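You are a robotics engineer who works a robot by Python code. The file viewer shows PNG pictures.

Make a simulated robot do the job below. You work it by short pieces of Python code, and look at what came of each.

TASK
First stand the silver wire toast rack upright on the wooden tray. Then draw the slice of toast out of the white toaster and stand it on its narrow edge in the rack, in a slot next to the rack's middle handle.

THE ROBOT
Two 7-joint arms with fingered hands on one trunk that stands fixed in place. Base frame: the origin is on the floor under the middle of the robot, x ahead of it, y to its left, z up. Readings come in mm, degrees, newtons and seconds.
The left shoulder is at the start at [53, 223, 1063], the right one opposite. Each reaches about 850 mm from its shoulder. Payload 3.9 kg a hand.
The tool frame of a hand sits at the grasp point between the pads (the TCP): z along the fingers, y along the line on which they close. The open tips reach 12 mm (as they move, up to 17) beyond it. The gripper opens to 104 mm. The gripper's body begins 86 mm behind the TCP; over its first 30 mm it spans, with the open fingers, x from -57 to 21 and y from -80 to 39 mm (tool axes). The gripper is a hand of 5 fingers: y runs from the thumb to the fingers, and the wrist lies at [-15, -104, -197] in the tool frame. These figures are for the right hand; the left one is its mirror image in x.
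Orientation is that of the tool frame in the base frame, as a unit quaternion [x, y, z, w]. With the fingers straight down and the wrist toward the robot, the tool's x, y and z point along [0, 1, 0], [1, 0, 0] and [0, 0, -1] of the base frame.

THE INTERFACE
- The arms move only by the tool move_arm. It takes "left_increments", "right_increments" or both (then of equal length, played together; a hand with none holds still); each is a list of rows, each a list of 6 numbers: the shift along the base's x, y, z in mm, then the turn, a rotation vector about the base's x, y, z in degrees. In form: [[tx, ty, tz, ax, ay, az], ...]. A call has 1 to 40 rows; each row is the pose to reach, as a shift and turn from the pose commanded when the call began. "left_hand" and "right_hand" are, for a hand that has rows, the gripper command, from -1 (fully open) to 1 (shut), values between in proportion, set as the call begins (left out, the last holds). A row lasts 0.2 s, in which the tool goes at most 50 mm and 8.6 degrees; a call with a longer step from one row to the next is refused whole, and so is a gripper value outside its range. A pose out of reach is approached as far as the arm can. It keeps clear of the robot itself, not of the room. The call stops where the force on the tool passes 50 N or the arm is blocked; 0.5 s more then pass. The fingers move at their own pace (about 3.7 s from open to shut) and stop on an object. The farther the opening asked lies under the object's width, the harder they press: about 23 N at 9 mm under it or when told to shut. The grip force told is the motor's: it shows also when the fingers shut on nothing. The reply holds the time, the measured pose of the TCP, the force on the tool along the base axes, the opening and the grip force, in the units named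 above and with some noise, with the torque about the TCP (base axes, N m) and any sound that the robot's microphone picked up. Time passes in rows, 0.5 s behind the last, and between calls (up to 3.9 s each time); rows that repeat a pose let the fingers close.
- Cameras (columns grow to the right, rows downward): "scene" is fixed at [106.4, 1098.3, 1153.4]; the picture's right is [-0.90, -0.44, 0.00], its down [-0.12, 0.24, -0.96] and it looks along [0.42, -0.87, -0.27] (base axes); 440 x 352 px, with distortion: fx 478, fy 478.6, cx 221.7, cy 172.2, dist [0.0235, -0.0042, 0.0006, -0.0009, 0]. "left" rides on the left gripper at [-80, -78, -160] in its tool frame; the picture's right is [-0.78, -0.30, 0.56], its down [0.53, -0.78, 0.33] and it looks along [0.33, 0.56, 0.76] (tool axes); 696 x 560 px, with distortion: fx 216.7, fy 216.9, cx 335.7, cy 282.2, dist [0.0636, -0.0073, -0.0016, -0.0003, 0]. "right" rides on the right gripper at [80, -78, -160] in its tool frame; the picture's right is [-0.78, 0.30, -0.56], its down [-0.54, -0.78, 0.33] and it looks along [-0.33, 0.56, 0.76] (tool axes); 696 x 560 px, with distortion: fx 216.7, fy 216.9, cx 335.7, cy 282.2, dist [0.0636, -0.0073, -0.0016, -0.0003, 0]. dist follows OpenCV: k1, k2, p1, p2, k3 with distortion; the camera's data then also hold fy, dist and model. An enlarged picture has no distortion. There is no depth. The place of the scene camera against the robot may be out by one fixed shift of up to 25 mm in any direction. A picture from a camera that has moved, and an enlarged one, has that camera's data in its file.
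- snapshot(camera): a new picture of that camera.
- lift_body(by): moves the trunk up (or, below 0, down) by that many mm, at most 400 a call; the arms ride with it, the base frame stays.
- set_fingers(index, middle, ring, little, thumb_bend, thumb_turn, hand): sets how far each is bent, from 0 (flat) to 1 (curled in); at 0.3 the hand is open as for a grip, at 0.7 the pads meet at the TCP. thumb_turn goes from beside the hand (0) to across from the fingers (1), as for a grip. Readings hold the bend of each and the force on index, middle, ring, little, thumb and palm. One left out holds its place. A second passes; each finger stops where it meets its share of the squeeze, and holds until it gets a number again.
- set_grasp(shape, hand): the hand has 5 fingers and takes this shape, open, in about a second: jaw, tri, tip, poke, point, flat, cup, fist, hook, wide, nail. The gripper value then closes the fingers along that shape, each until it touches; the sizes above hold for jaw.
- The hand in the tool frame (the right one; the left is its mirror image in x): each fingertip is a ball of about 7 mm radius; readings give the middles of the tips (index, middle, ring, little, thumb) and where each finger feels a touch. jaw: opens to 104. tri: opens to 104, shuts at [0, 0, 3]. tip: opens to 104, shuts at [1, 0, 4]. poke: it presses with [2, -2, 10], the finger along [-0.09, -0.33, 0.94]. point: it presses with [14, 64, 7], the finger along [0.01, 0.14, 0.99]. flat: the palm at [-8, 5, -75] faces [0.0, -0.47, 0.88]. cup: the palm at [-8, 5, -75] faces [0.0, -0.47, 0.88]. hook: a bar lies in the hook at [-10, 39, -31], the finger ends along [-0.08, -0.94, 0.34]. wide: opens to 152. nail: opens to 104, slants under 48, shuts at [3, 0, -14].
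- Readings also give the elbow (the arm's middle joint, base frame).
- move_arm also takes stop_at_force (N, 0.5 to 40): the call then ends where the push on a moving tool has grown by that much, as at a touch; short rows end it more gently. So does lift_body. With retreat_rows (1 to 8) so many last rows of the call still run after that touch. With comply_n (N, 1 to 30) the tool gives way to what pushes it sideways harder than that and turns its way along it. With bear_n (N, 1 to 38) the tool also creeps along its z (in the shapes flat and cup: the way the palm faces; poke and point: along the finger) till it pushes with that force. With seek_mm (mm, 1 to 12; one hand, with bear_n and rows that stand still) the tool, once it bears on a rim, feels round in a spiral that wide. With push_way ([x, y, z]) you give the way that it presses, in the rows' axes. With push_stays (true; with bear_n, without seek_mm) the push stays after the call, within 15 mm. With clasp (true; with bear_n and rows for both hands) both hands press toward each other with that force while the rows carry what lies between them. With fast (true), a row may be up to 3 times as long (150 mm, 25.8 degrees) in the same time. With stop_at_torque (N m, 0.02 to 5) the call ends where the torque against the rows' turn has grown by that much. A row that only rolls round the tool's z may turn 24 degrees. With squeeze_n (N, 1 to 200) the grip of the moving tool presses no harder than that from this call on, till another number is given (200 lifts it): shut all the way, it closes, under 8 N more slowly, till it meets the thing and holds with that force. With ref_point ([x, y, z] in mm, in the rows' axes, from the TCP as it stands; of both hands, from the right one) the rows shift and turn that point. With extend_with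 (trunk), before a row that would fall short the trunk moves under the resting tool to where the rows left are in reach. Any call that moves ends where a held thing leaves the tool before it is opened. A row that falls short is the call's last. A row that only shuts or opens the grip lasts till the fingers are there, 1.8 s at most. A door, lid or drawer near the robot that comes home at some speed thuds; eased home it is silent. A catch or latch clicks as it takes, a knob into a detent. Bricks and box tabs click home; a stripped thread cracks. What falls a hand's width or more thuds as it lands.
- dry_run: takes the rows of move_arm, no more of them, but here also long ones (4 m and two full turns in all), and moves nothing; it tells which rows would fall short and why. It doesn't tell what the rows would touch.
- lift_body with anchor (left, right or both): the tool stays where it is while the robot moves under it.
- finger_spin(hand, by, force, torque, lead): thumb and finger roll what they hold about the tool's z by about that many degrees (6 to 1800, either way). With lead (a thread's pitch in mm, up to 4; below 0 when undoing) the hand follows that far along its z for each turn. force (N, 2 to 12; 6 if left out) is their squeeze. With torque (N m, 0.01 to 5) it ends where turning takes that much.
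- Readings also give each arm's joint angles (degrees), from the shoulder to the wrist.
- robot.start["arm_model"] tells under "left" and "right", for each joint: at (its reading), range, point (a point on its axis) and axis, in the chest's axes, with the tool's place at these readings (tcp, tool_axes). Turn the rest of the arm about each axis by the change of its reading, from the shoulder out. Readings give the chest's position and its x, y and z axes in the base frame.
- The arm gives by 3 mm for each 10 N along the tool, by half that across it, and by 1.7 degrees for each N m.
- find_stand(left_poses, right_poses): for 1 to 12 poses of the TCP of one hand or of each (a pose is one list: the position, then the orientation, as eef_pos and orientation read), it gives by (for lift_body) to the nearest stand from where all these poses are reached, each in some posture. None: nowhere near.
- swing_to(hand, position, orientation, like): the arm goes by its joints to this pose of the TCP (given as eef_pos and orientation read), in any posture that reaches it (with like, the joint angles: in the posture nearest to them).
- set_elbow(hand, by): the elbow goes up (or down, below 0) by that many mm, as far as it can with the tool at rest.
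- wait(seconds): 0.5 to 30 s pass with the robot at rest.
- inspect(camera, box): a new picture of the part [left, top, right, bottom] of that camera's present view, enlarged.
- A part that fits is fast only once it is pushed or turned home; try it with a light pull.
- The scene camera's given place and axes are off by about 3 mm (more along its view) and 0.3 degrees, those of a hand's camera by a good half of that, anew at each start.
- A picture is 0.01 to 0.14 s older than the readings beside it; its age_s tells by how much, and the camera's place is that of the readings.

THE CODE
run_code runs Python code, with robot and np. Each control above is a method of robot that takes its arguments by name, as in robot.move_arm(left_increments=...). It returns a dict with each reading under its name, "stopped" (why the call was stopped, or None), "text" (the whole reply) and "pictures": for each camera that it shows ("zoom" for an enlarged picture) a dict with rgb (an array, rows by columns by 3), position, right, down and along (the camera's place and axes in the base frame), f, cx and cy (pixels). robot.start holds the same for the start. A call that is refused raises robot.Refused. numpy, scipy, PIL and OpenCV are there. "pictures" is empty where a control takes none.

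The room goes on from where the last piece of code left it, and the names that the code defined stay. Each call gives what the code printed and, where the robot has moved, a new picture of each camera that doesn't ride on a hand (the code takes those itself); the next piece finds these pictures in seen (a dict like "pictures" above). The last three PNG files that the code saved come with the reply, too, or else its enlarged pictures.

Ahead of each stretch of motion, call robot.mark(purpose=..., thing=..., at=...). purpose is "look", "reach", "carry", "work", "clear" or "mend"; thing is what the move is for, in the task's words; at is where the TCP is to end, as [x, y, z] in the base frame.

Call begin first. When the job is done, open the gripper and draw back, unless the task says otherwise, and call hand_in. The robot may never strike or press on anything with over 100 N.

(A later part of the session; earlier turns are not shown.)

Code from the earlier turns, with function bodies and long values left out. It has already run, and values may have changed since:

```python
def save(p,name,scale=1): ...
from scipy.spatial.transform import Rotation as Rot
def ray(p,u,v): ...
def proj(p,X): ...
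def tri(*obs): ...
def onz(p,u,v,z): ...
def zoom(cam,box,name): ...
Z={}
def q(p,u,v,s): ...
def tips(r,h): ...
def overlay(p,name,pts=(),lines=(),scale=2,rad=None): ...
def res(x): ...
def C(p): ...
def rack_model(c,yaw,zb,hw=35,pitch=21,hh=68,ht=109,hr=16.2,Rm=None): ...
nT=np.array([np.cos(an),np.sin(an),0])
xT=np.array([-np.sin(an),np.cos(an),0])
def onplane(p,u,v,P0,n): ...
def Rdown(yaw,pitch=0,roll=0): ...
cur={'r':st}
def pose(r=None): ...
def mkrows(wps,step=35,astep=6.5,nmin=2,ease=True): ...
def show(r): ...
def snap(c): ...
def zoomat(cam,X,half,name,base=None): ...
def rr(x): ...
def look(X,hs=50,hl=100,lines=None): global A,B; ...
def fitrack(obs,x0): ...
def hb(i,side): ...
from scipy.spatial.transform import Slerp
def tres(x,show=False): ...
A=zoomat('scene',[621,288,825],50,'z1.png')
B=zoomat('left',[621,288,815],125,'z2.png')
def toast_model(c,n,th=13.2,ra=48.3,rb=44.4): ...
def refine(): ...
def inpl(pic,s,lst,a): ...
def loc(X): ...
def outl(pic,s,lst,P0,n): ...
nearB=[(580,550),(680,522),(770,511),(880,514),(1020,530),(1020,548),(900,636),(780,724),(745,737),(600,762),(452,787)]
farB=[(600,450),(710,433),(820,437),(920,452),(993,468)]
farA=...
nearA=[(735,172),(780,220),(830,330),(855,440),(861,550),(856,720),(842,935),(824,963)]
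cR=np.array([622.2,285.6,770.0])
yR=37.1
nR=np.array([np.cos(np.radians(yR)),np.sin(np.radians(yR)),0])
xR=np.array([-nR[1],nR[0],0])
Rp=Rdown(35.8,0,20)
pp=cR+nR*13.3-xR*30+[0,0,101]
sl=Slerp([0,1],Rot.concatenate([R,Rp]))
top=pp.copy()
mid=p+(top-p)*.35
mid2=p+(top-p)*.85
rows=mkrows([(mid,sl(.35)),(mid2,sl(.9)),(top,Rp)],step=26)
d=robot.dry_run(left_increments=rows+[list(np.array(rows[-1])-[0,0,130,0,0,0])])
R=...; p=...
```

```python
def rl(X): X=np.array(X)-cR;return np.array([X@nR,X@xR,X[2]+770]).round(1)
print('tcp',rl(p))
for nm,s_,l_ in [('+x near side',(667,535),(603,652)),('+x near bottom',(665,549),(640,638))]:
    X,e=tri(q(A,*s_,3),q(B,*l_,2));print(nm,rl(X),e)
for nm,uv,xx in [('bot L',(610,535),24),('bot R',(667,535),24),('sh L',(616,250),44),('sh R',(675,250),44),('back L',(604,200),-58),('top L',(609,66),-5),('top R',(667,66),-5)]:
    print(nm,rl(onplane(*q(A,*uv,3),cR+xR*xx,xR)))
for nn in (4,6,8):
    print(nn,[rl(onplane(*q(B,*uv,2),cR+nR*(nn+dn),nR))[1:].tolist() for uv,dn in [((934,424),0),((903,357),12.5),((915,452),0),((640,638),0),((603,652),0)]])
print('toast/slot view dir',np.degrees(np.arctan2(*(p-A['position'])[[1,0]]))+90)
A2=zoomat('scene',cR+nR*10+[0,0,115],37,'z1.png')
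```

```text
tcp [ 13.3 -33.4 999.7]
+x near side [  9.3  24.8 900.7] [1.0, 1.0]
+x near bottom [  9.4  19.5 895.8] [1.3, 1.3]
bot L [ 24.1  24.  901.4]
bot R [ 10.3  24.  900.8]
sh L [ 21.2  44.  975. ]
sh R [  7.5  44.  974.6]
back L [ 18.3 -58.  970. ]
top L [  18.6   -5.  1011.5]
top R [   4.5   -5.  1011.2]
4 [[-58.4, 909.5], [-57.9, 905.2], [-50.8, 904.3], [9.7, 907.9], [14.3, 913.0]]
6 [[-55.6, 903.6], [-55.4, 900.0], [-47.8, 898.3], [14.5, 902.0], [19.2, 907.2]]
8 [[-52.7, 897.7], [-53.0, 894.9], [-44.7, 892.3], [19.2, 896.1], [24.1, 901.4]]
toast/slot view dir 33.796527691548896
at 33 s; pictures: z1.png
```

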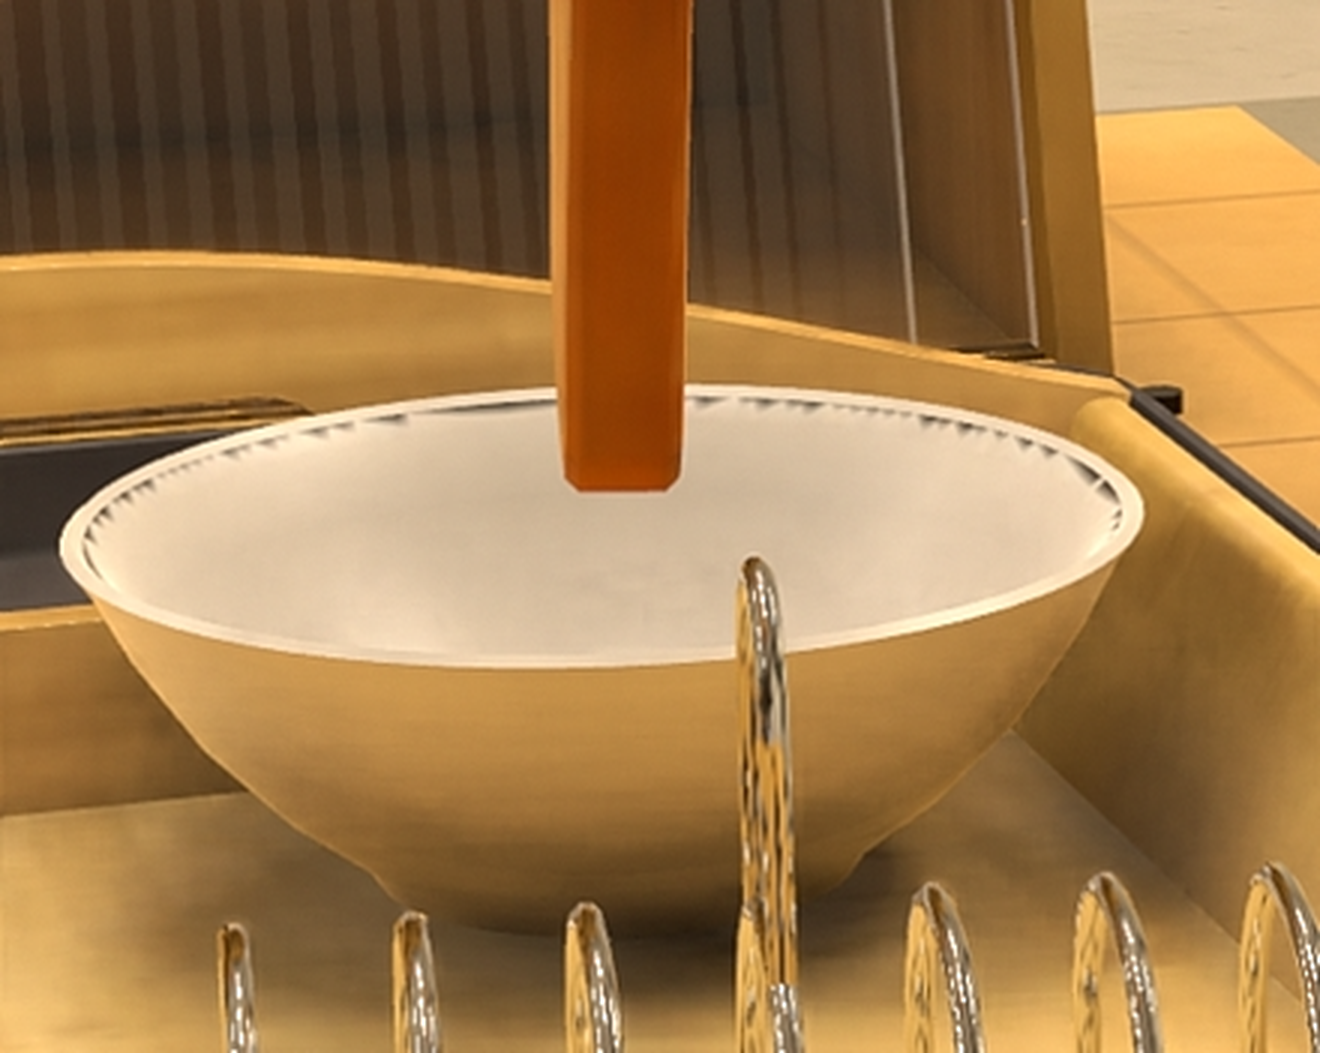

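```python
def edges(pic,rows_):
    im=pic['rgb'].astype(float);out=[]
    u0=proj(pic,pose()[0]+[0,0,-60])[0][0]
    for v in rows_:
        line=im[v];m=(line[:,1]/(line[:,0]+1)<0.56)&(line[:,0]>80)
        idx=np.where(m)[0];idx=idx[abs(idx-u0)<32]
        if len(idx): out.append((v,idx.min()-.5,idx.max()+.5))
    return out
A3=zoomat('scene',cR+nR*10+[0,0,170],50,'z1.png')
for v,a,b in edges(A3,range(20,300,20)):
    print(v,rl(onplane(A3,a,v,cR+xR*30,xR)),rl(onplane(A3,b,v,cR+xR*30,xR)))
```

```text
20 [  19.    30.  1016.8] [   8.5   30.  1016.5]
40 [  18.4   30.  1007.9] [   6.2   30.  1007.6]
60 [ 18.3  30.  999.1] [  6.   30.  998.7]
80 [ 19.1  30.  990.2] [  6.3  30.  989.8]
100 [ 19.4  30.  981.3] [  6.1  30.  980.9]
120 [ 19.7  30.  972.3] [  6.4  30.  971.9]
140 [ 20.5  30.  963.3] [  7.2  30.  962.9]
160 [ 20.8  30.  954.3] [  7.5  30.  953.8]
180 [ 21.1  30.  945.2] [  8.2  30.  944.7]
200 [ 21.9  30.  936.1] [  8.5  30.  935.5]
220 [ 22.3  30.  926.9] [  9.3  30.  926.3]
240 [ 22.6  30.  917.6] [  9.6  30.  917. ]
260 [ 22.9  30.  908.3] [  9.9  30.  907.7]
280 [ 21.   30.  898.9] [ 12.9  30.  898.5]
at 33 s; pictures: z1.png
```

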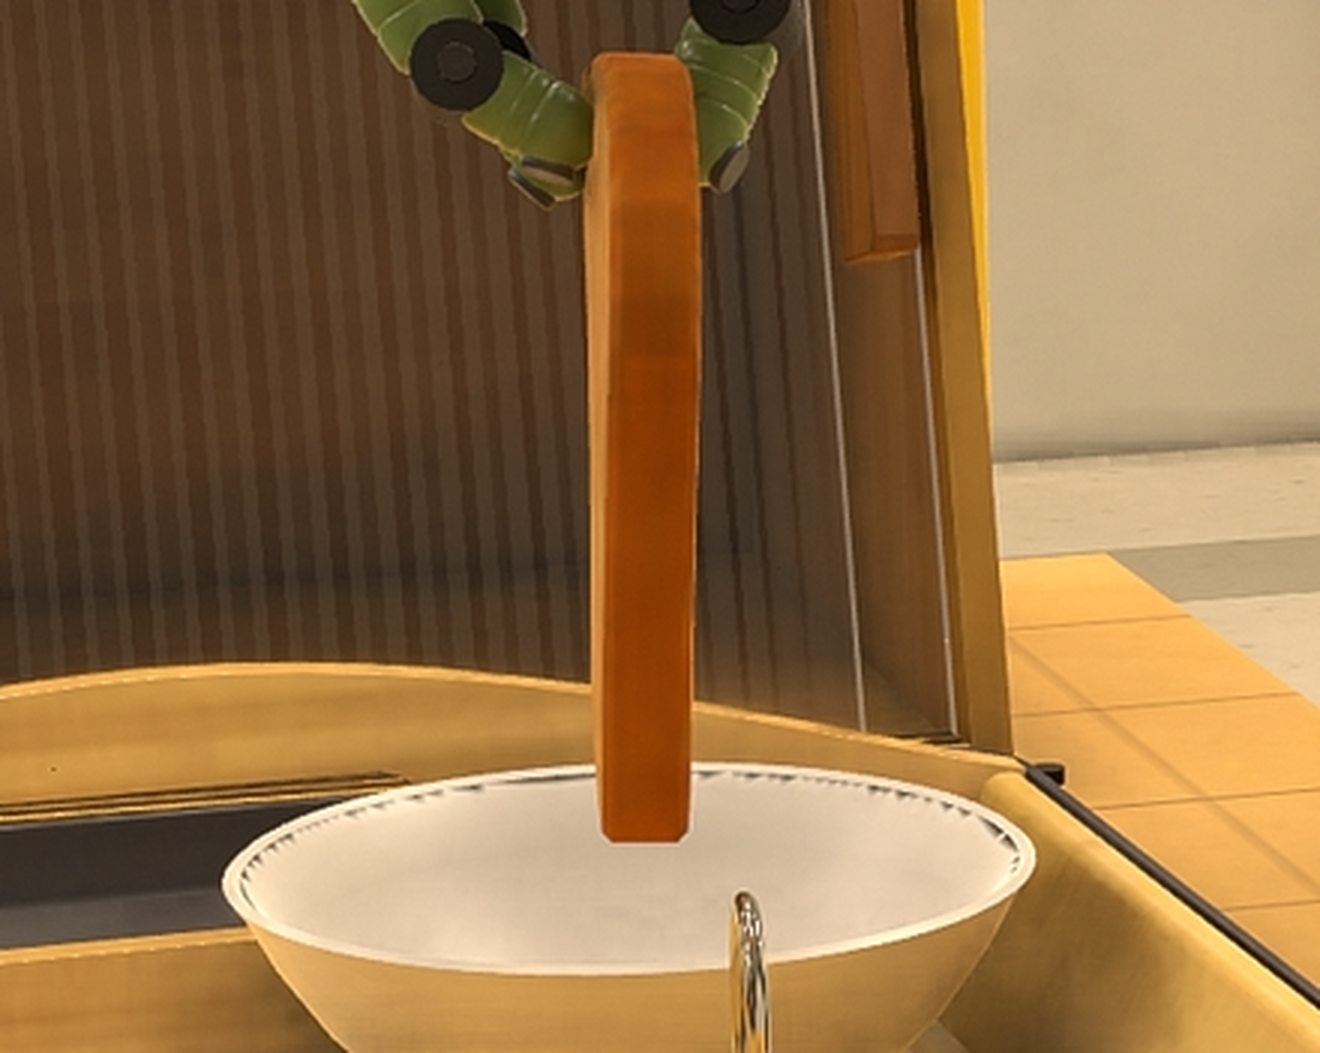

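```python
p,R=pose()
Rn=Rot.from_rotvec(2.7*xR,degrees=True)*Rot.from_euler('z',1.5,degrees=True)*R
tg=cR+nR*13.1-xR*30;tg[2]=953
show(robot.move_arm(left_increments=mkrows([(tg,Rn)],step=11)));refine();p,R=pose();print(rl(p))
look(cR+nR*10+[0,0,115],50,100)
for v,a,b in edges(A,range(20,300,20)):
    print(v,rl(onplane(A,a,v,cR+xR*32,xR)),rl(onplane(A,b,v,cR+xR*32,xR)))
```

```text
stopped None
t: 34.5
left_eef_pos: [650.0, 272.0, 955.0]
left_orientation: [0.442, 0.88, 0.058, -0.165]
left_force: [-0.1, -0.5, -0.4]
left_torque: [0.02, 0.01, 0.02]
left_opening: 7.5
left_gripper_force: 0.0
left_shape: tri
left_bend: [0.68, 0.68, 0.95, 0.96, 0.67, 1.0]
left_finger forces: [0.0, 0.0, 0.0, 0.0, 0.0, 0.1]
left_fingertips: [[-9.2, 10.0, 3.4], [9.0, 10.0, 3.9], [25.1, -7.5, -55.1], [36.1, -7.9, -62.8], [-0.4, -12.3, 2.5]]
left_joint angles: [98.0, 23.0, -70.1, 62.6, 38.8, -109.9, 54.5]
left_elbow: [361.2, 332.5, 1065.4]
left joints allow a turn about the tool's z of: [100.0, -50.0]
trunk travel left (down, up): [-186.0, 205.0]
chest position: [16.9, 1.1, 1069.4]
tcp [649.9 272.3 954.7]
[ 14.1 -27.3 954.7]
20 [ 18.2  32.  966.4] [  6.7  32.  966. ]
40 [ 18.   32.  957.4] [  5.6  32.  956.9]
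60 [ 17.5  32.  948.3] [  5.   32.  947.8]
80 [ 17.3  32.  939.1] [  4.9  32.  938.6]
100 [ 17.2  32.  930. ] [  4.3  32.  929.4]
120 [ 17.6  32.  920.7] [  4.1  32.  920.1]
140 [ 17.9  32.  911.5] [  4.8  32.  910.9]
160 [ 18.2  32.  902.2] [  5.1  32.  901.5]
180 [ 18.5  32.  892.8] [  5.4  32.  892.1]
200 [ 18.9  32.  883.4] [  5.7  32.  882.7]
220 [ 18.7  32.  873.9] [  6.   32.  873.2]
240 [ 19.1  32.  864.4] [  6.3  32.  863.7]
260 [ 19.4  32.  854.9] [  6.6  32.  854.1]
at 35 s; pictures: scene, z1.png, z2.png
```

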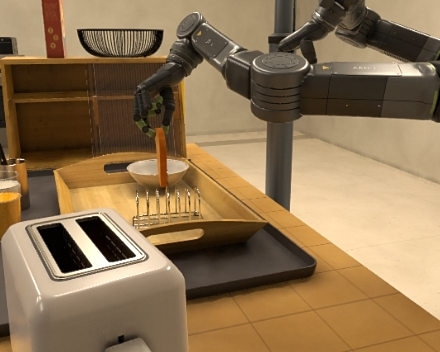

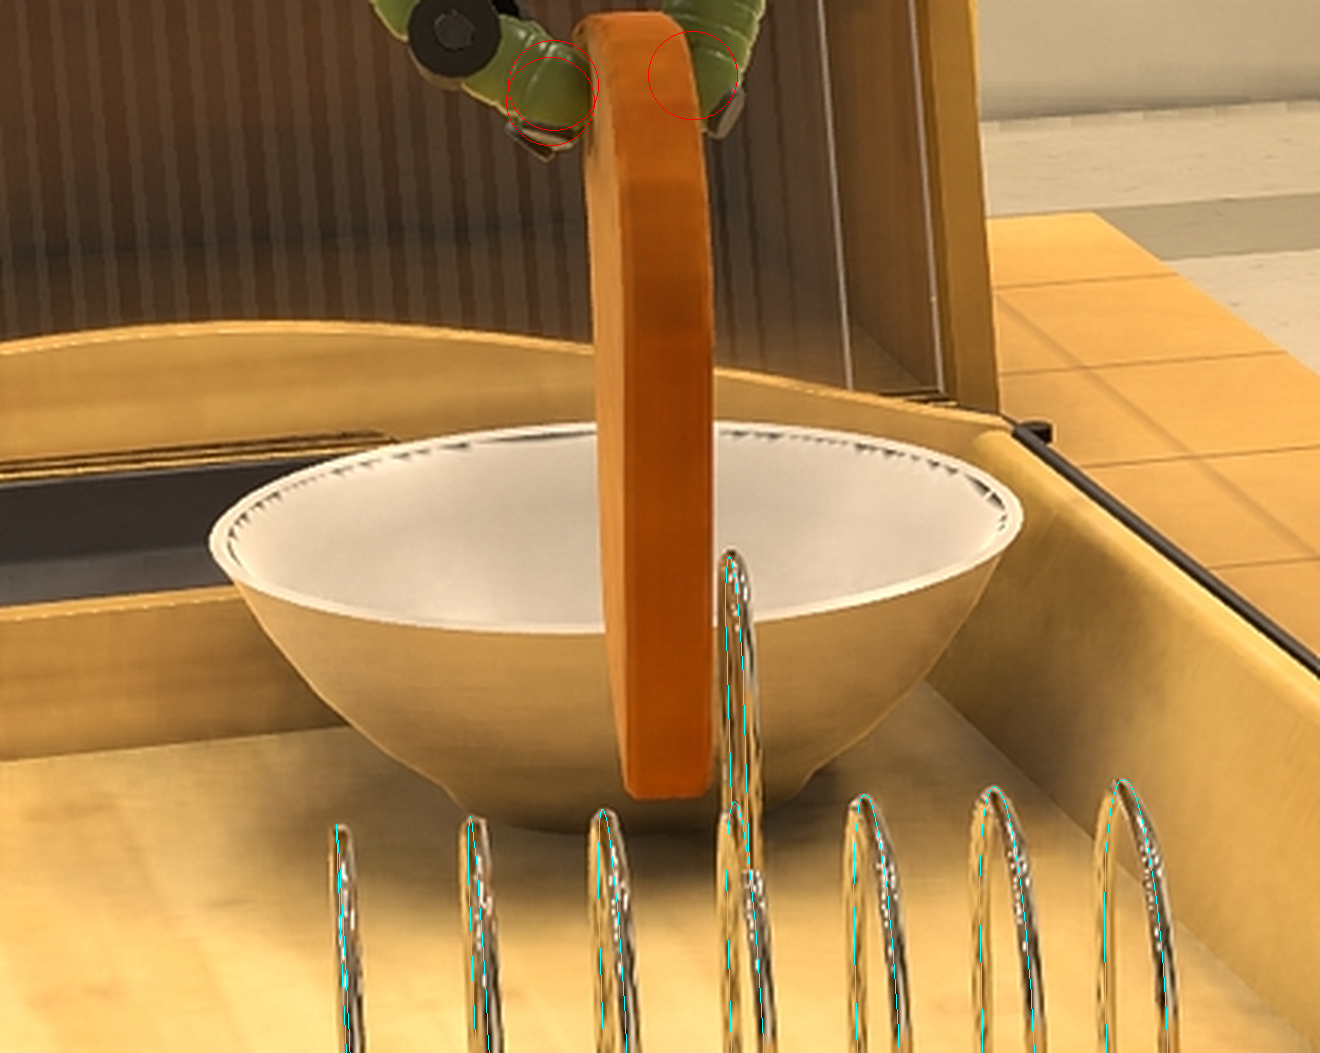

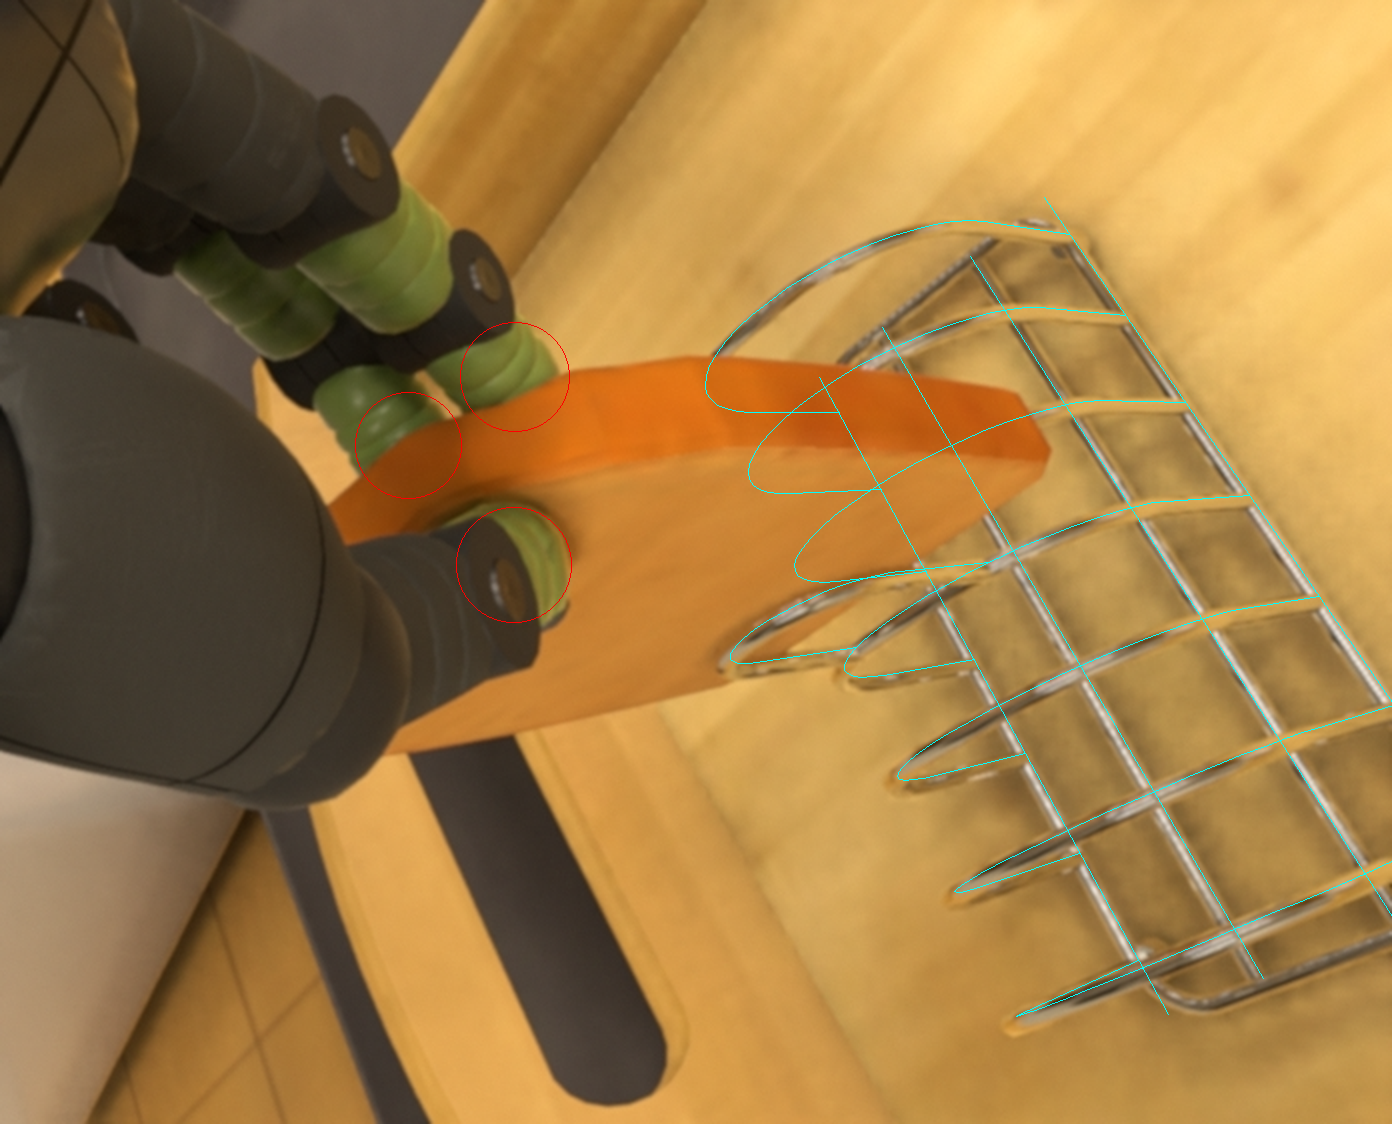

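```python
d=-0.8*nR-2.5*xR;rv=1.0*xR
rows=[list(d*k+[0,0,-z])+list(rv*k) for k,z in [(.6,2),(1,5),(1,9),(1,14),(1,20),(1,28),(1,37),(1,46),(1,54),(1,60)]]
show(robot.move_arm(left_increments=np.array(rows).round(2).tolist()));refine();p,R=pose();print(rl(p))
look(cR+nR*10+[0,0,70],50,100)
```

```text
stopped None
t: 37.5
left_eef_pos: [651.1, 268.7, 895.5]
left_orientation: [0.442, 0.879, 0.052, -0.17]
left_force: [-0.3, 0.0, 0.1]
left_torque: [-0.02, 0.01, -0.04]
left_opening: 8.0
left_gripper_force: 0.1
left_shape: tri
left_bend: [0.67, 0.67, 0.95, 0.96, 0.66, 1.0]
left_finger forces: [0.0, 0.1, 0.0, 0.1, 0.1, 0.0]
left_fingertips: [[-9.2, 10.0, 3.4], [9.0, 10.0, 3.9], [25.1, -7.5, -55.1], [36.1, -7.9, -62.8], [-0.4, -12.3, 2.5]]
left_joint angles: [91.9, 23.3, -70.3, 63.7, 37.0, -106.5, 57.5]
left_elbow: [359.0, 331.9, 1030.4]
left joints allow a turn about the tool's z of: [100.0, -40.0]
trunk travel left (down, up): [-186.0, 205.0]
chest position: [16.9, 1.0, 1069.4]
tcp [650.9 268.8 895.1]
[ 12.8 -30.7 895.1]
at 38 s; pictures: scene, z1.png, z2.png
```

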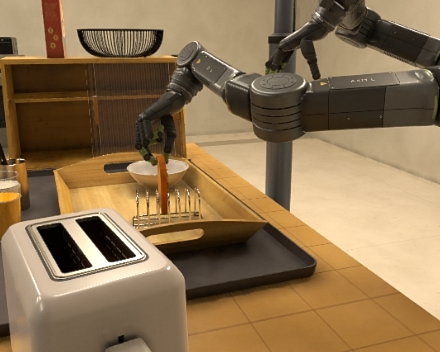

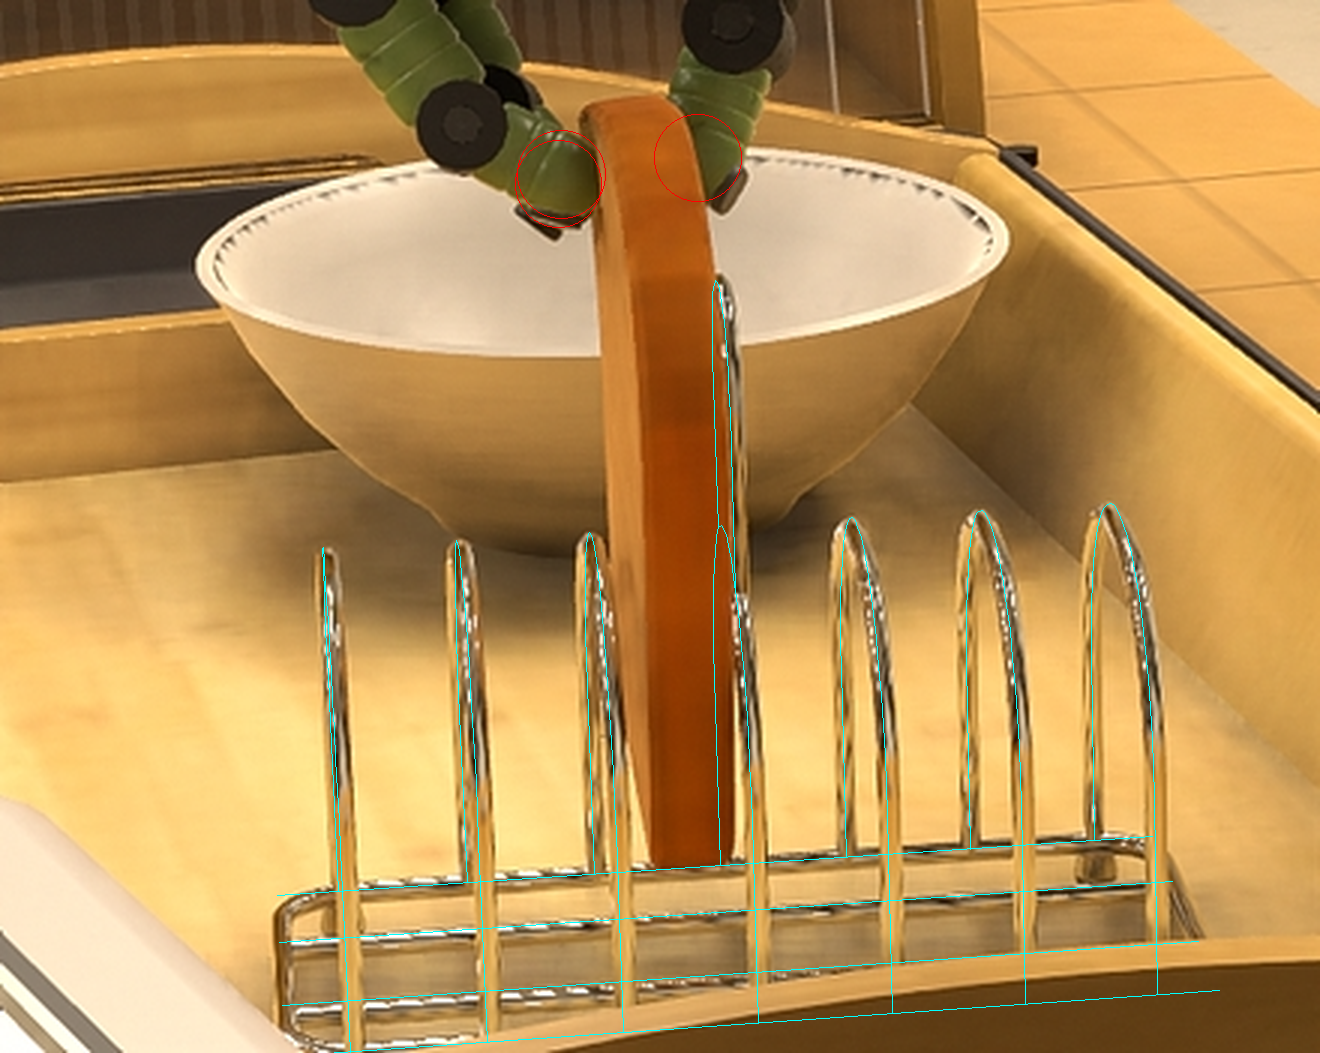

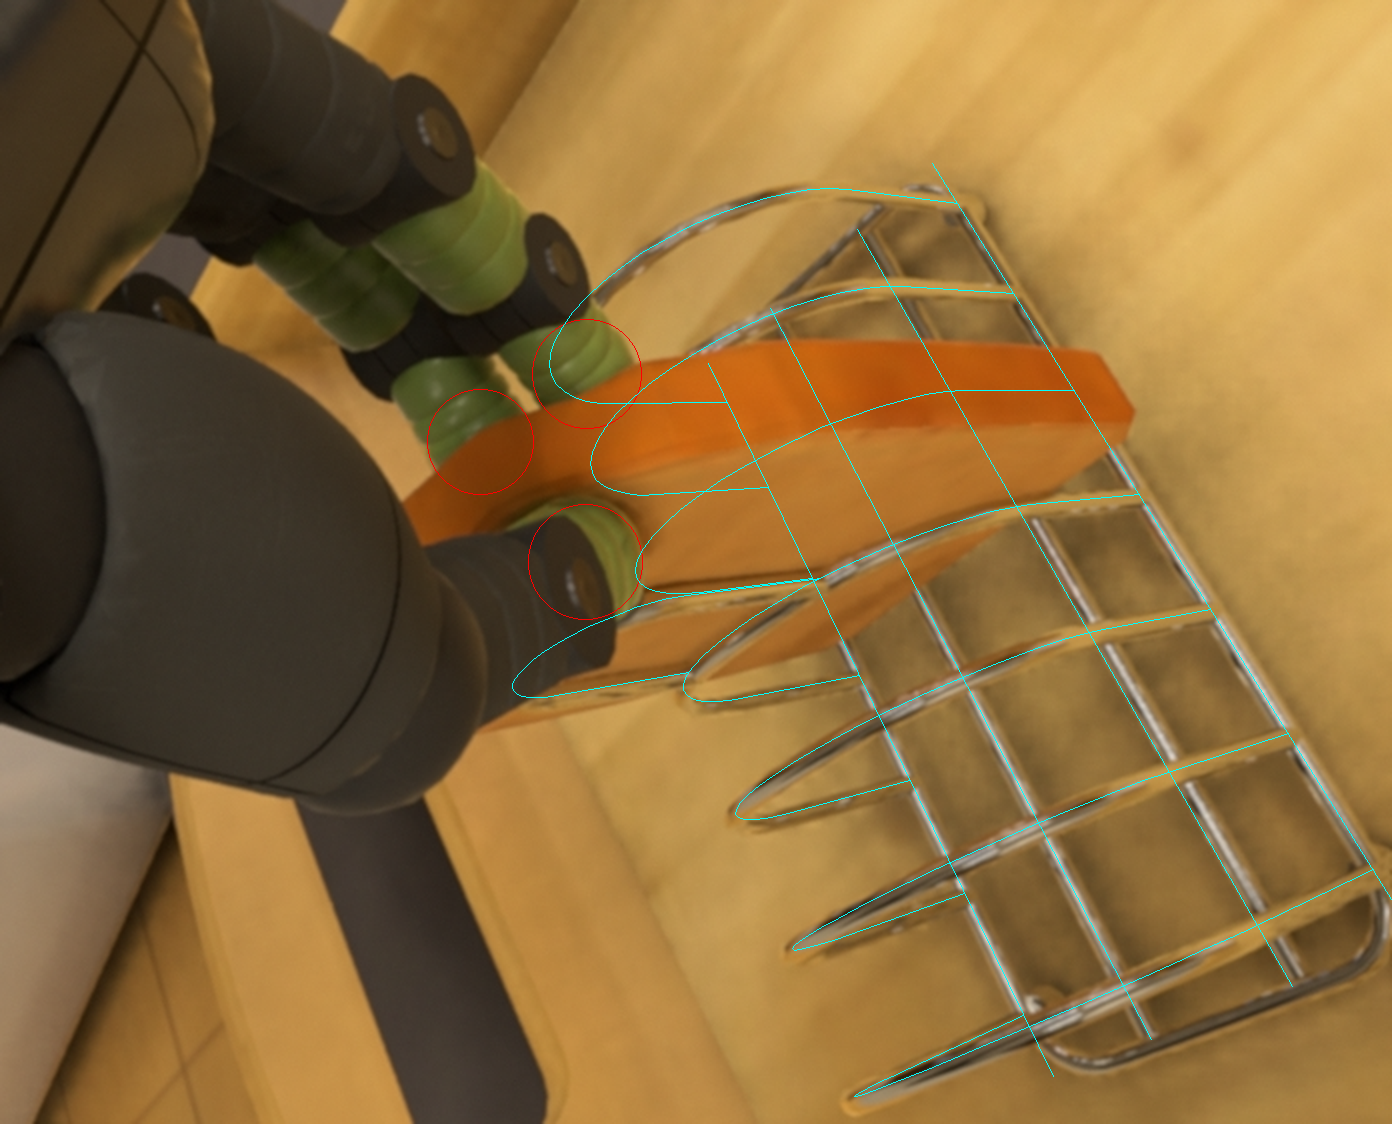

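```python
print(rl(onplane(*q(A,690,868,3),cR+xR*22,xR)),[rl(onplane(*q(B,*uv,2),cR+nR*3,nR)) for uv in [(1112,447),(838,640)]])
rows=[list(xR*z/22+[0,0,-z])+[0,0,0] for z in (4,9,14,18,20.5,22)]
show(robot.move_arm(left_increments=np.array(rows).round(2).tolist(),stop_at_force=3));refine();p,R=pose();print(rl(p))
look(cR+nR*10+[0,0,62],48,100,[])
```

```text
[  8.9  22.  791.4] [array([  3. , -47.8, 793.3]), array([  3. ,  21.6, 789.1])]
stopped None
t: 39.2
left_eef_pos: [650.6, 270.5, 872.1]
left_orientation: [0.442, 0.879, 0.052, -0.17]
left_force: [1.1, -0.2, 0.7]
left_torque: [-0.02, 0.01, -0.05]
left_opening: 5.9
left_gripper_force: 0.1
left_shape: tri
left_bend: [0.67, 0.67, 0.95, 0.96, 0.68, 1.0]
left_finger forces: [0.1, 0.0, 0.1, 0.1, 0.0, 0.0]
left_fingertips: [[-9.2, 10.0, 3.4], [8.2, 11.2, 4.1], [25.1, -7.5, -55.1], [36.1, -7.9, -62.8], [0.4, -10.8, 3.1]]
left_joint angles: [90.3, 23.9, -72.2, 64.2, 37.6, -104.4, 59.4]
left_elbow: [356.9, 338.9, 1024.5]
left joints allow a turn about the tool's z of: [100.0, -50.0]
trunk travel left (down, up): [-186.0, 205.0]
chest position: [16.7, 1.0, 1069.8]
tcp [650.8 270.2 872.2]
[ 13.6 -29.5 872.2]
at 39 s; pictures: scene, z1.png, z2.png
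```

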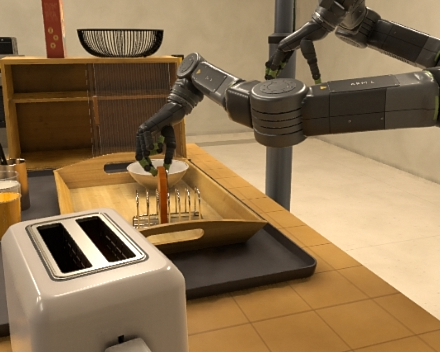

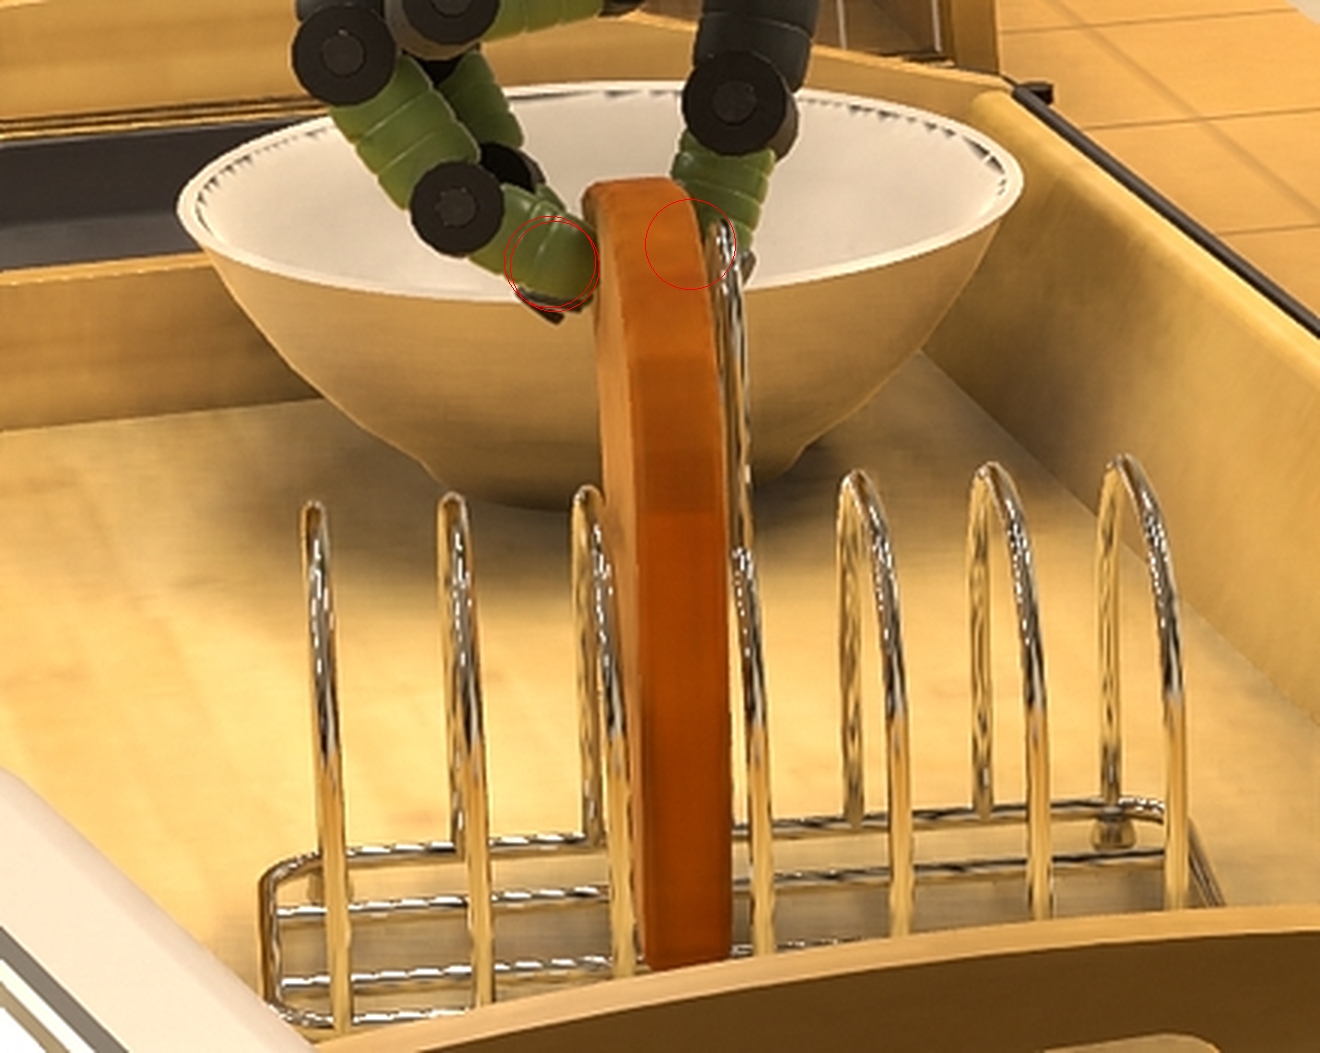

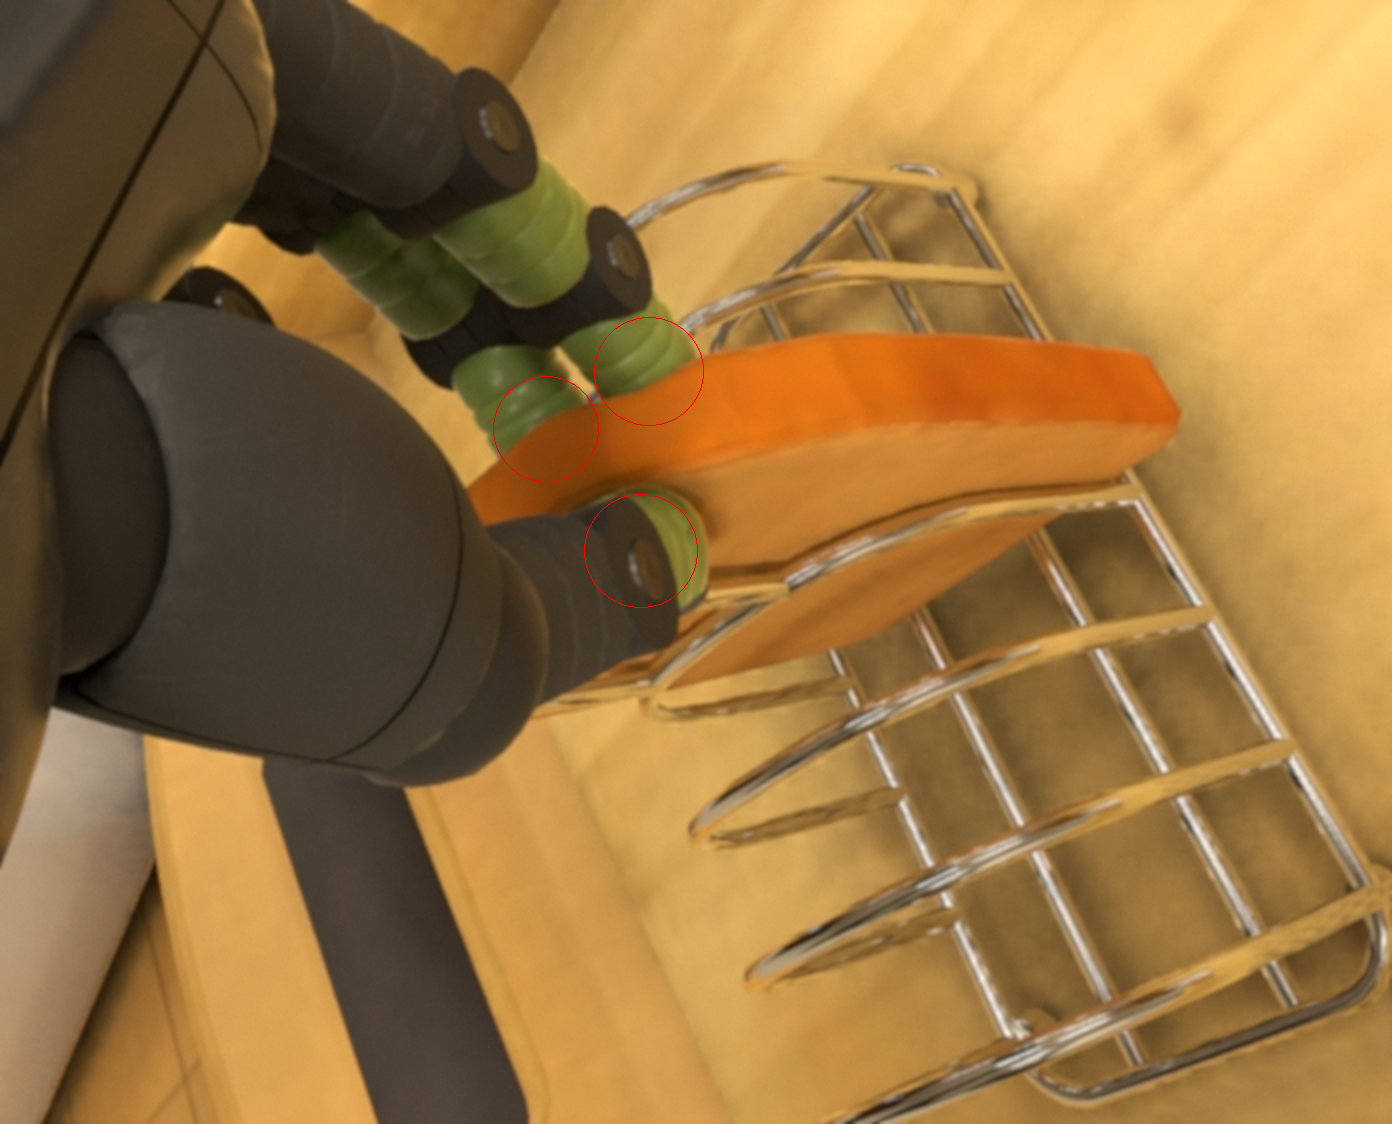

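```python
p,R=pose();end=p-xR*45-nR*35+[0,0,135]
robot.mark(purpose='clear',thing='slice of toast',at=end.round().tolist())
show(robot.move_arm(left_increments=[[0,0,0,0,0,0]],left_hand=0.35))
rows=mkrows([(p-xR*16+[0,0,45],None),(end,None)],step=24)
d=robot.dry_run(left_increments=rows);print(d['text'])
if cur['r']['left_opening']>28 and d['text'].startswith('every row'):
    show(robot.move_arm(left_increments=rows,left_hand=-0.6))
look(cR+nR*10+[0,0,62],55,100,[])
save(snap('left'),'z3.png',2)
```

```text
stopped None
t: 40.0
left_eef_pos: [650.6, 270.7, 872.0]
left_orientation: [0.442, 0.879, 0.052, -0.17]
left_force: [0.5, 0.1, -0.3]
left_mean force: [0.3, -0.01, -0.18]
left_torque: [-0.02, 0.01, 0.03]
left_opening: 31.2
left_gripper_force: 0.0
left_shape: tri
left_bend: [0.57, 0.57, 0.95, 0.96, 0.58, 1.0]
left_finger forces: [0.0, 0.0, 0.0, 0.0, 0.1, 0.1]
left_fingertips: [[-7.9, 23.8, 4.1], [9.7, 24.4, 3.9], [25.1, -7.5, -55.1], [36.1, -7.9, -62.8], [-0.4, -24.5, 2.7]]
left_joint angles: [90.3, 23.9, -72.1, 64.2, 37.6, -104.4, 59.4]
left_elbow: [356.9, 338.9, 1024.5]
left joints allow a turn about the tool's z of: [100.0, -50.0]
trunk travel left (down, up): [-186.0, 205.0]
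chest position: [16.7, 1.0, 1069.8]
every row is in reach
left fingertips at the last pose, as now bent (base frame): [[672.0, 222.0, 999.0], [663.0, 235.0, 1005.0], [644.0, 214.0, 1068.0], [639.0, 220.0, 1078.0], [629.0, 198.0, 1006.0]]
stopped None
t: 42.5
left_eef_pos: [649.2, 212.1, 1006.6]
left_orientation: [0.442, 0.879, 0.052, -0.17]
left_force: [-0.4, 0.3, 0.1]
left_torque: [-0.01, -0.01, -0.02]
left_opening: 86.3
left_gripper_force: 0.0
left_shape: tri
left_bend: [0.38, 0.38, 0.95, 0.96, 0.36, 0.98]
left_finger forces: [0.0, 0.0, 0.1, 0.1, 0.1, 0.0]
left_fingertips: [[-9.1, 49.0, 4.0], [9.6, 49.1, 4.1], [25.1, -7.5, -55.1], [36.1, -7.9, -62.8], [-0.2, -49.8, 2.7]]
left_joint angles: [103.6, 12.9, -68.3, 53.5, 38.2, -114.4, 52.8]
left_elbow: [377.2, 276.3, 1099.6]
left joints allow a turn about the tool's z of: [90.0, -30.0]
trunk travel left (down, up): [-186.0, 205.0]
chest position: [16.8, 0.7, 1069.8]
at 43 s; pictures: scene, z1.png, z2.png, z3.png
```

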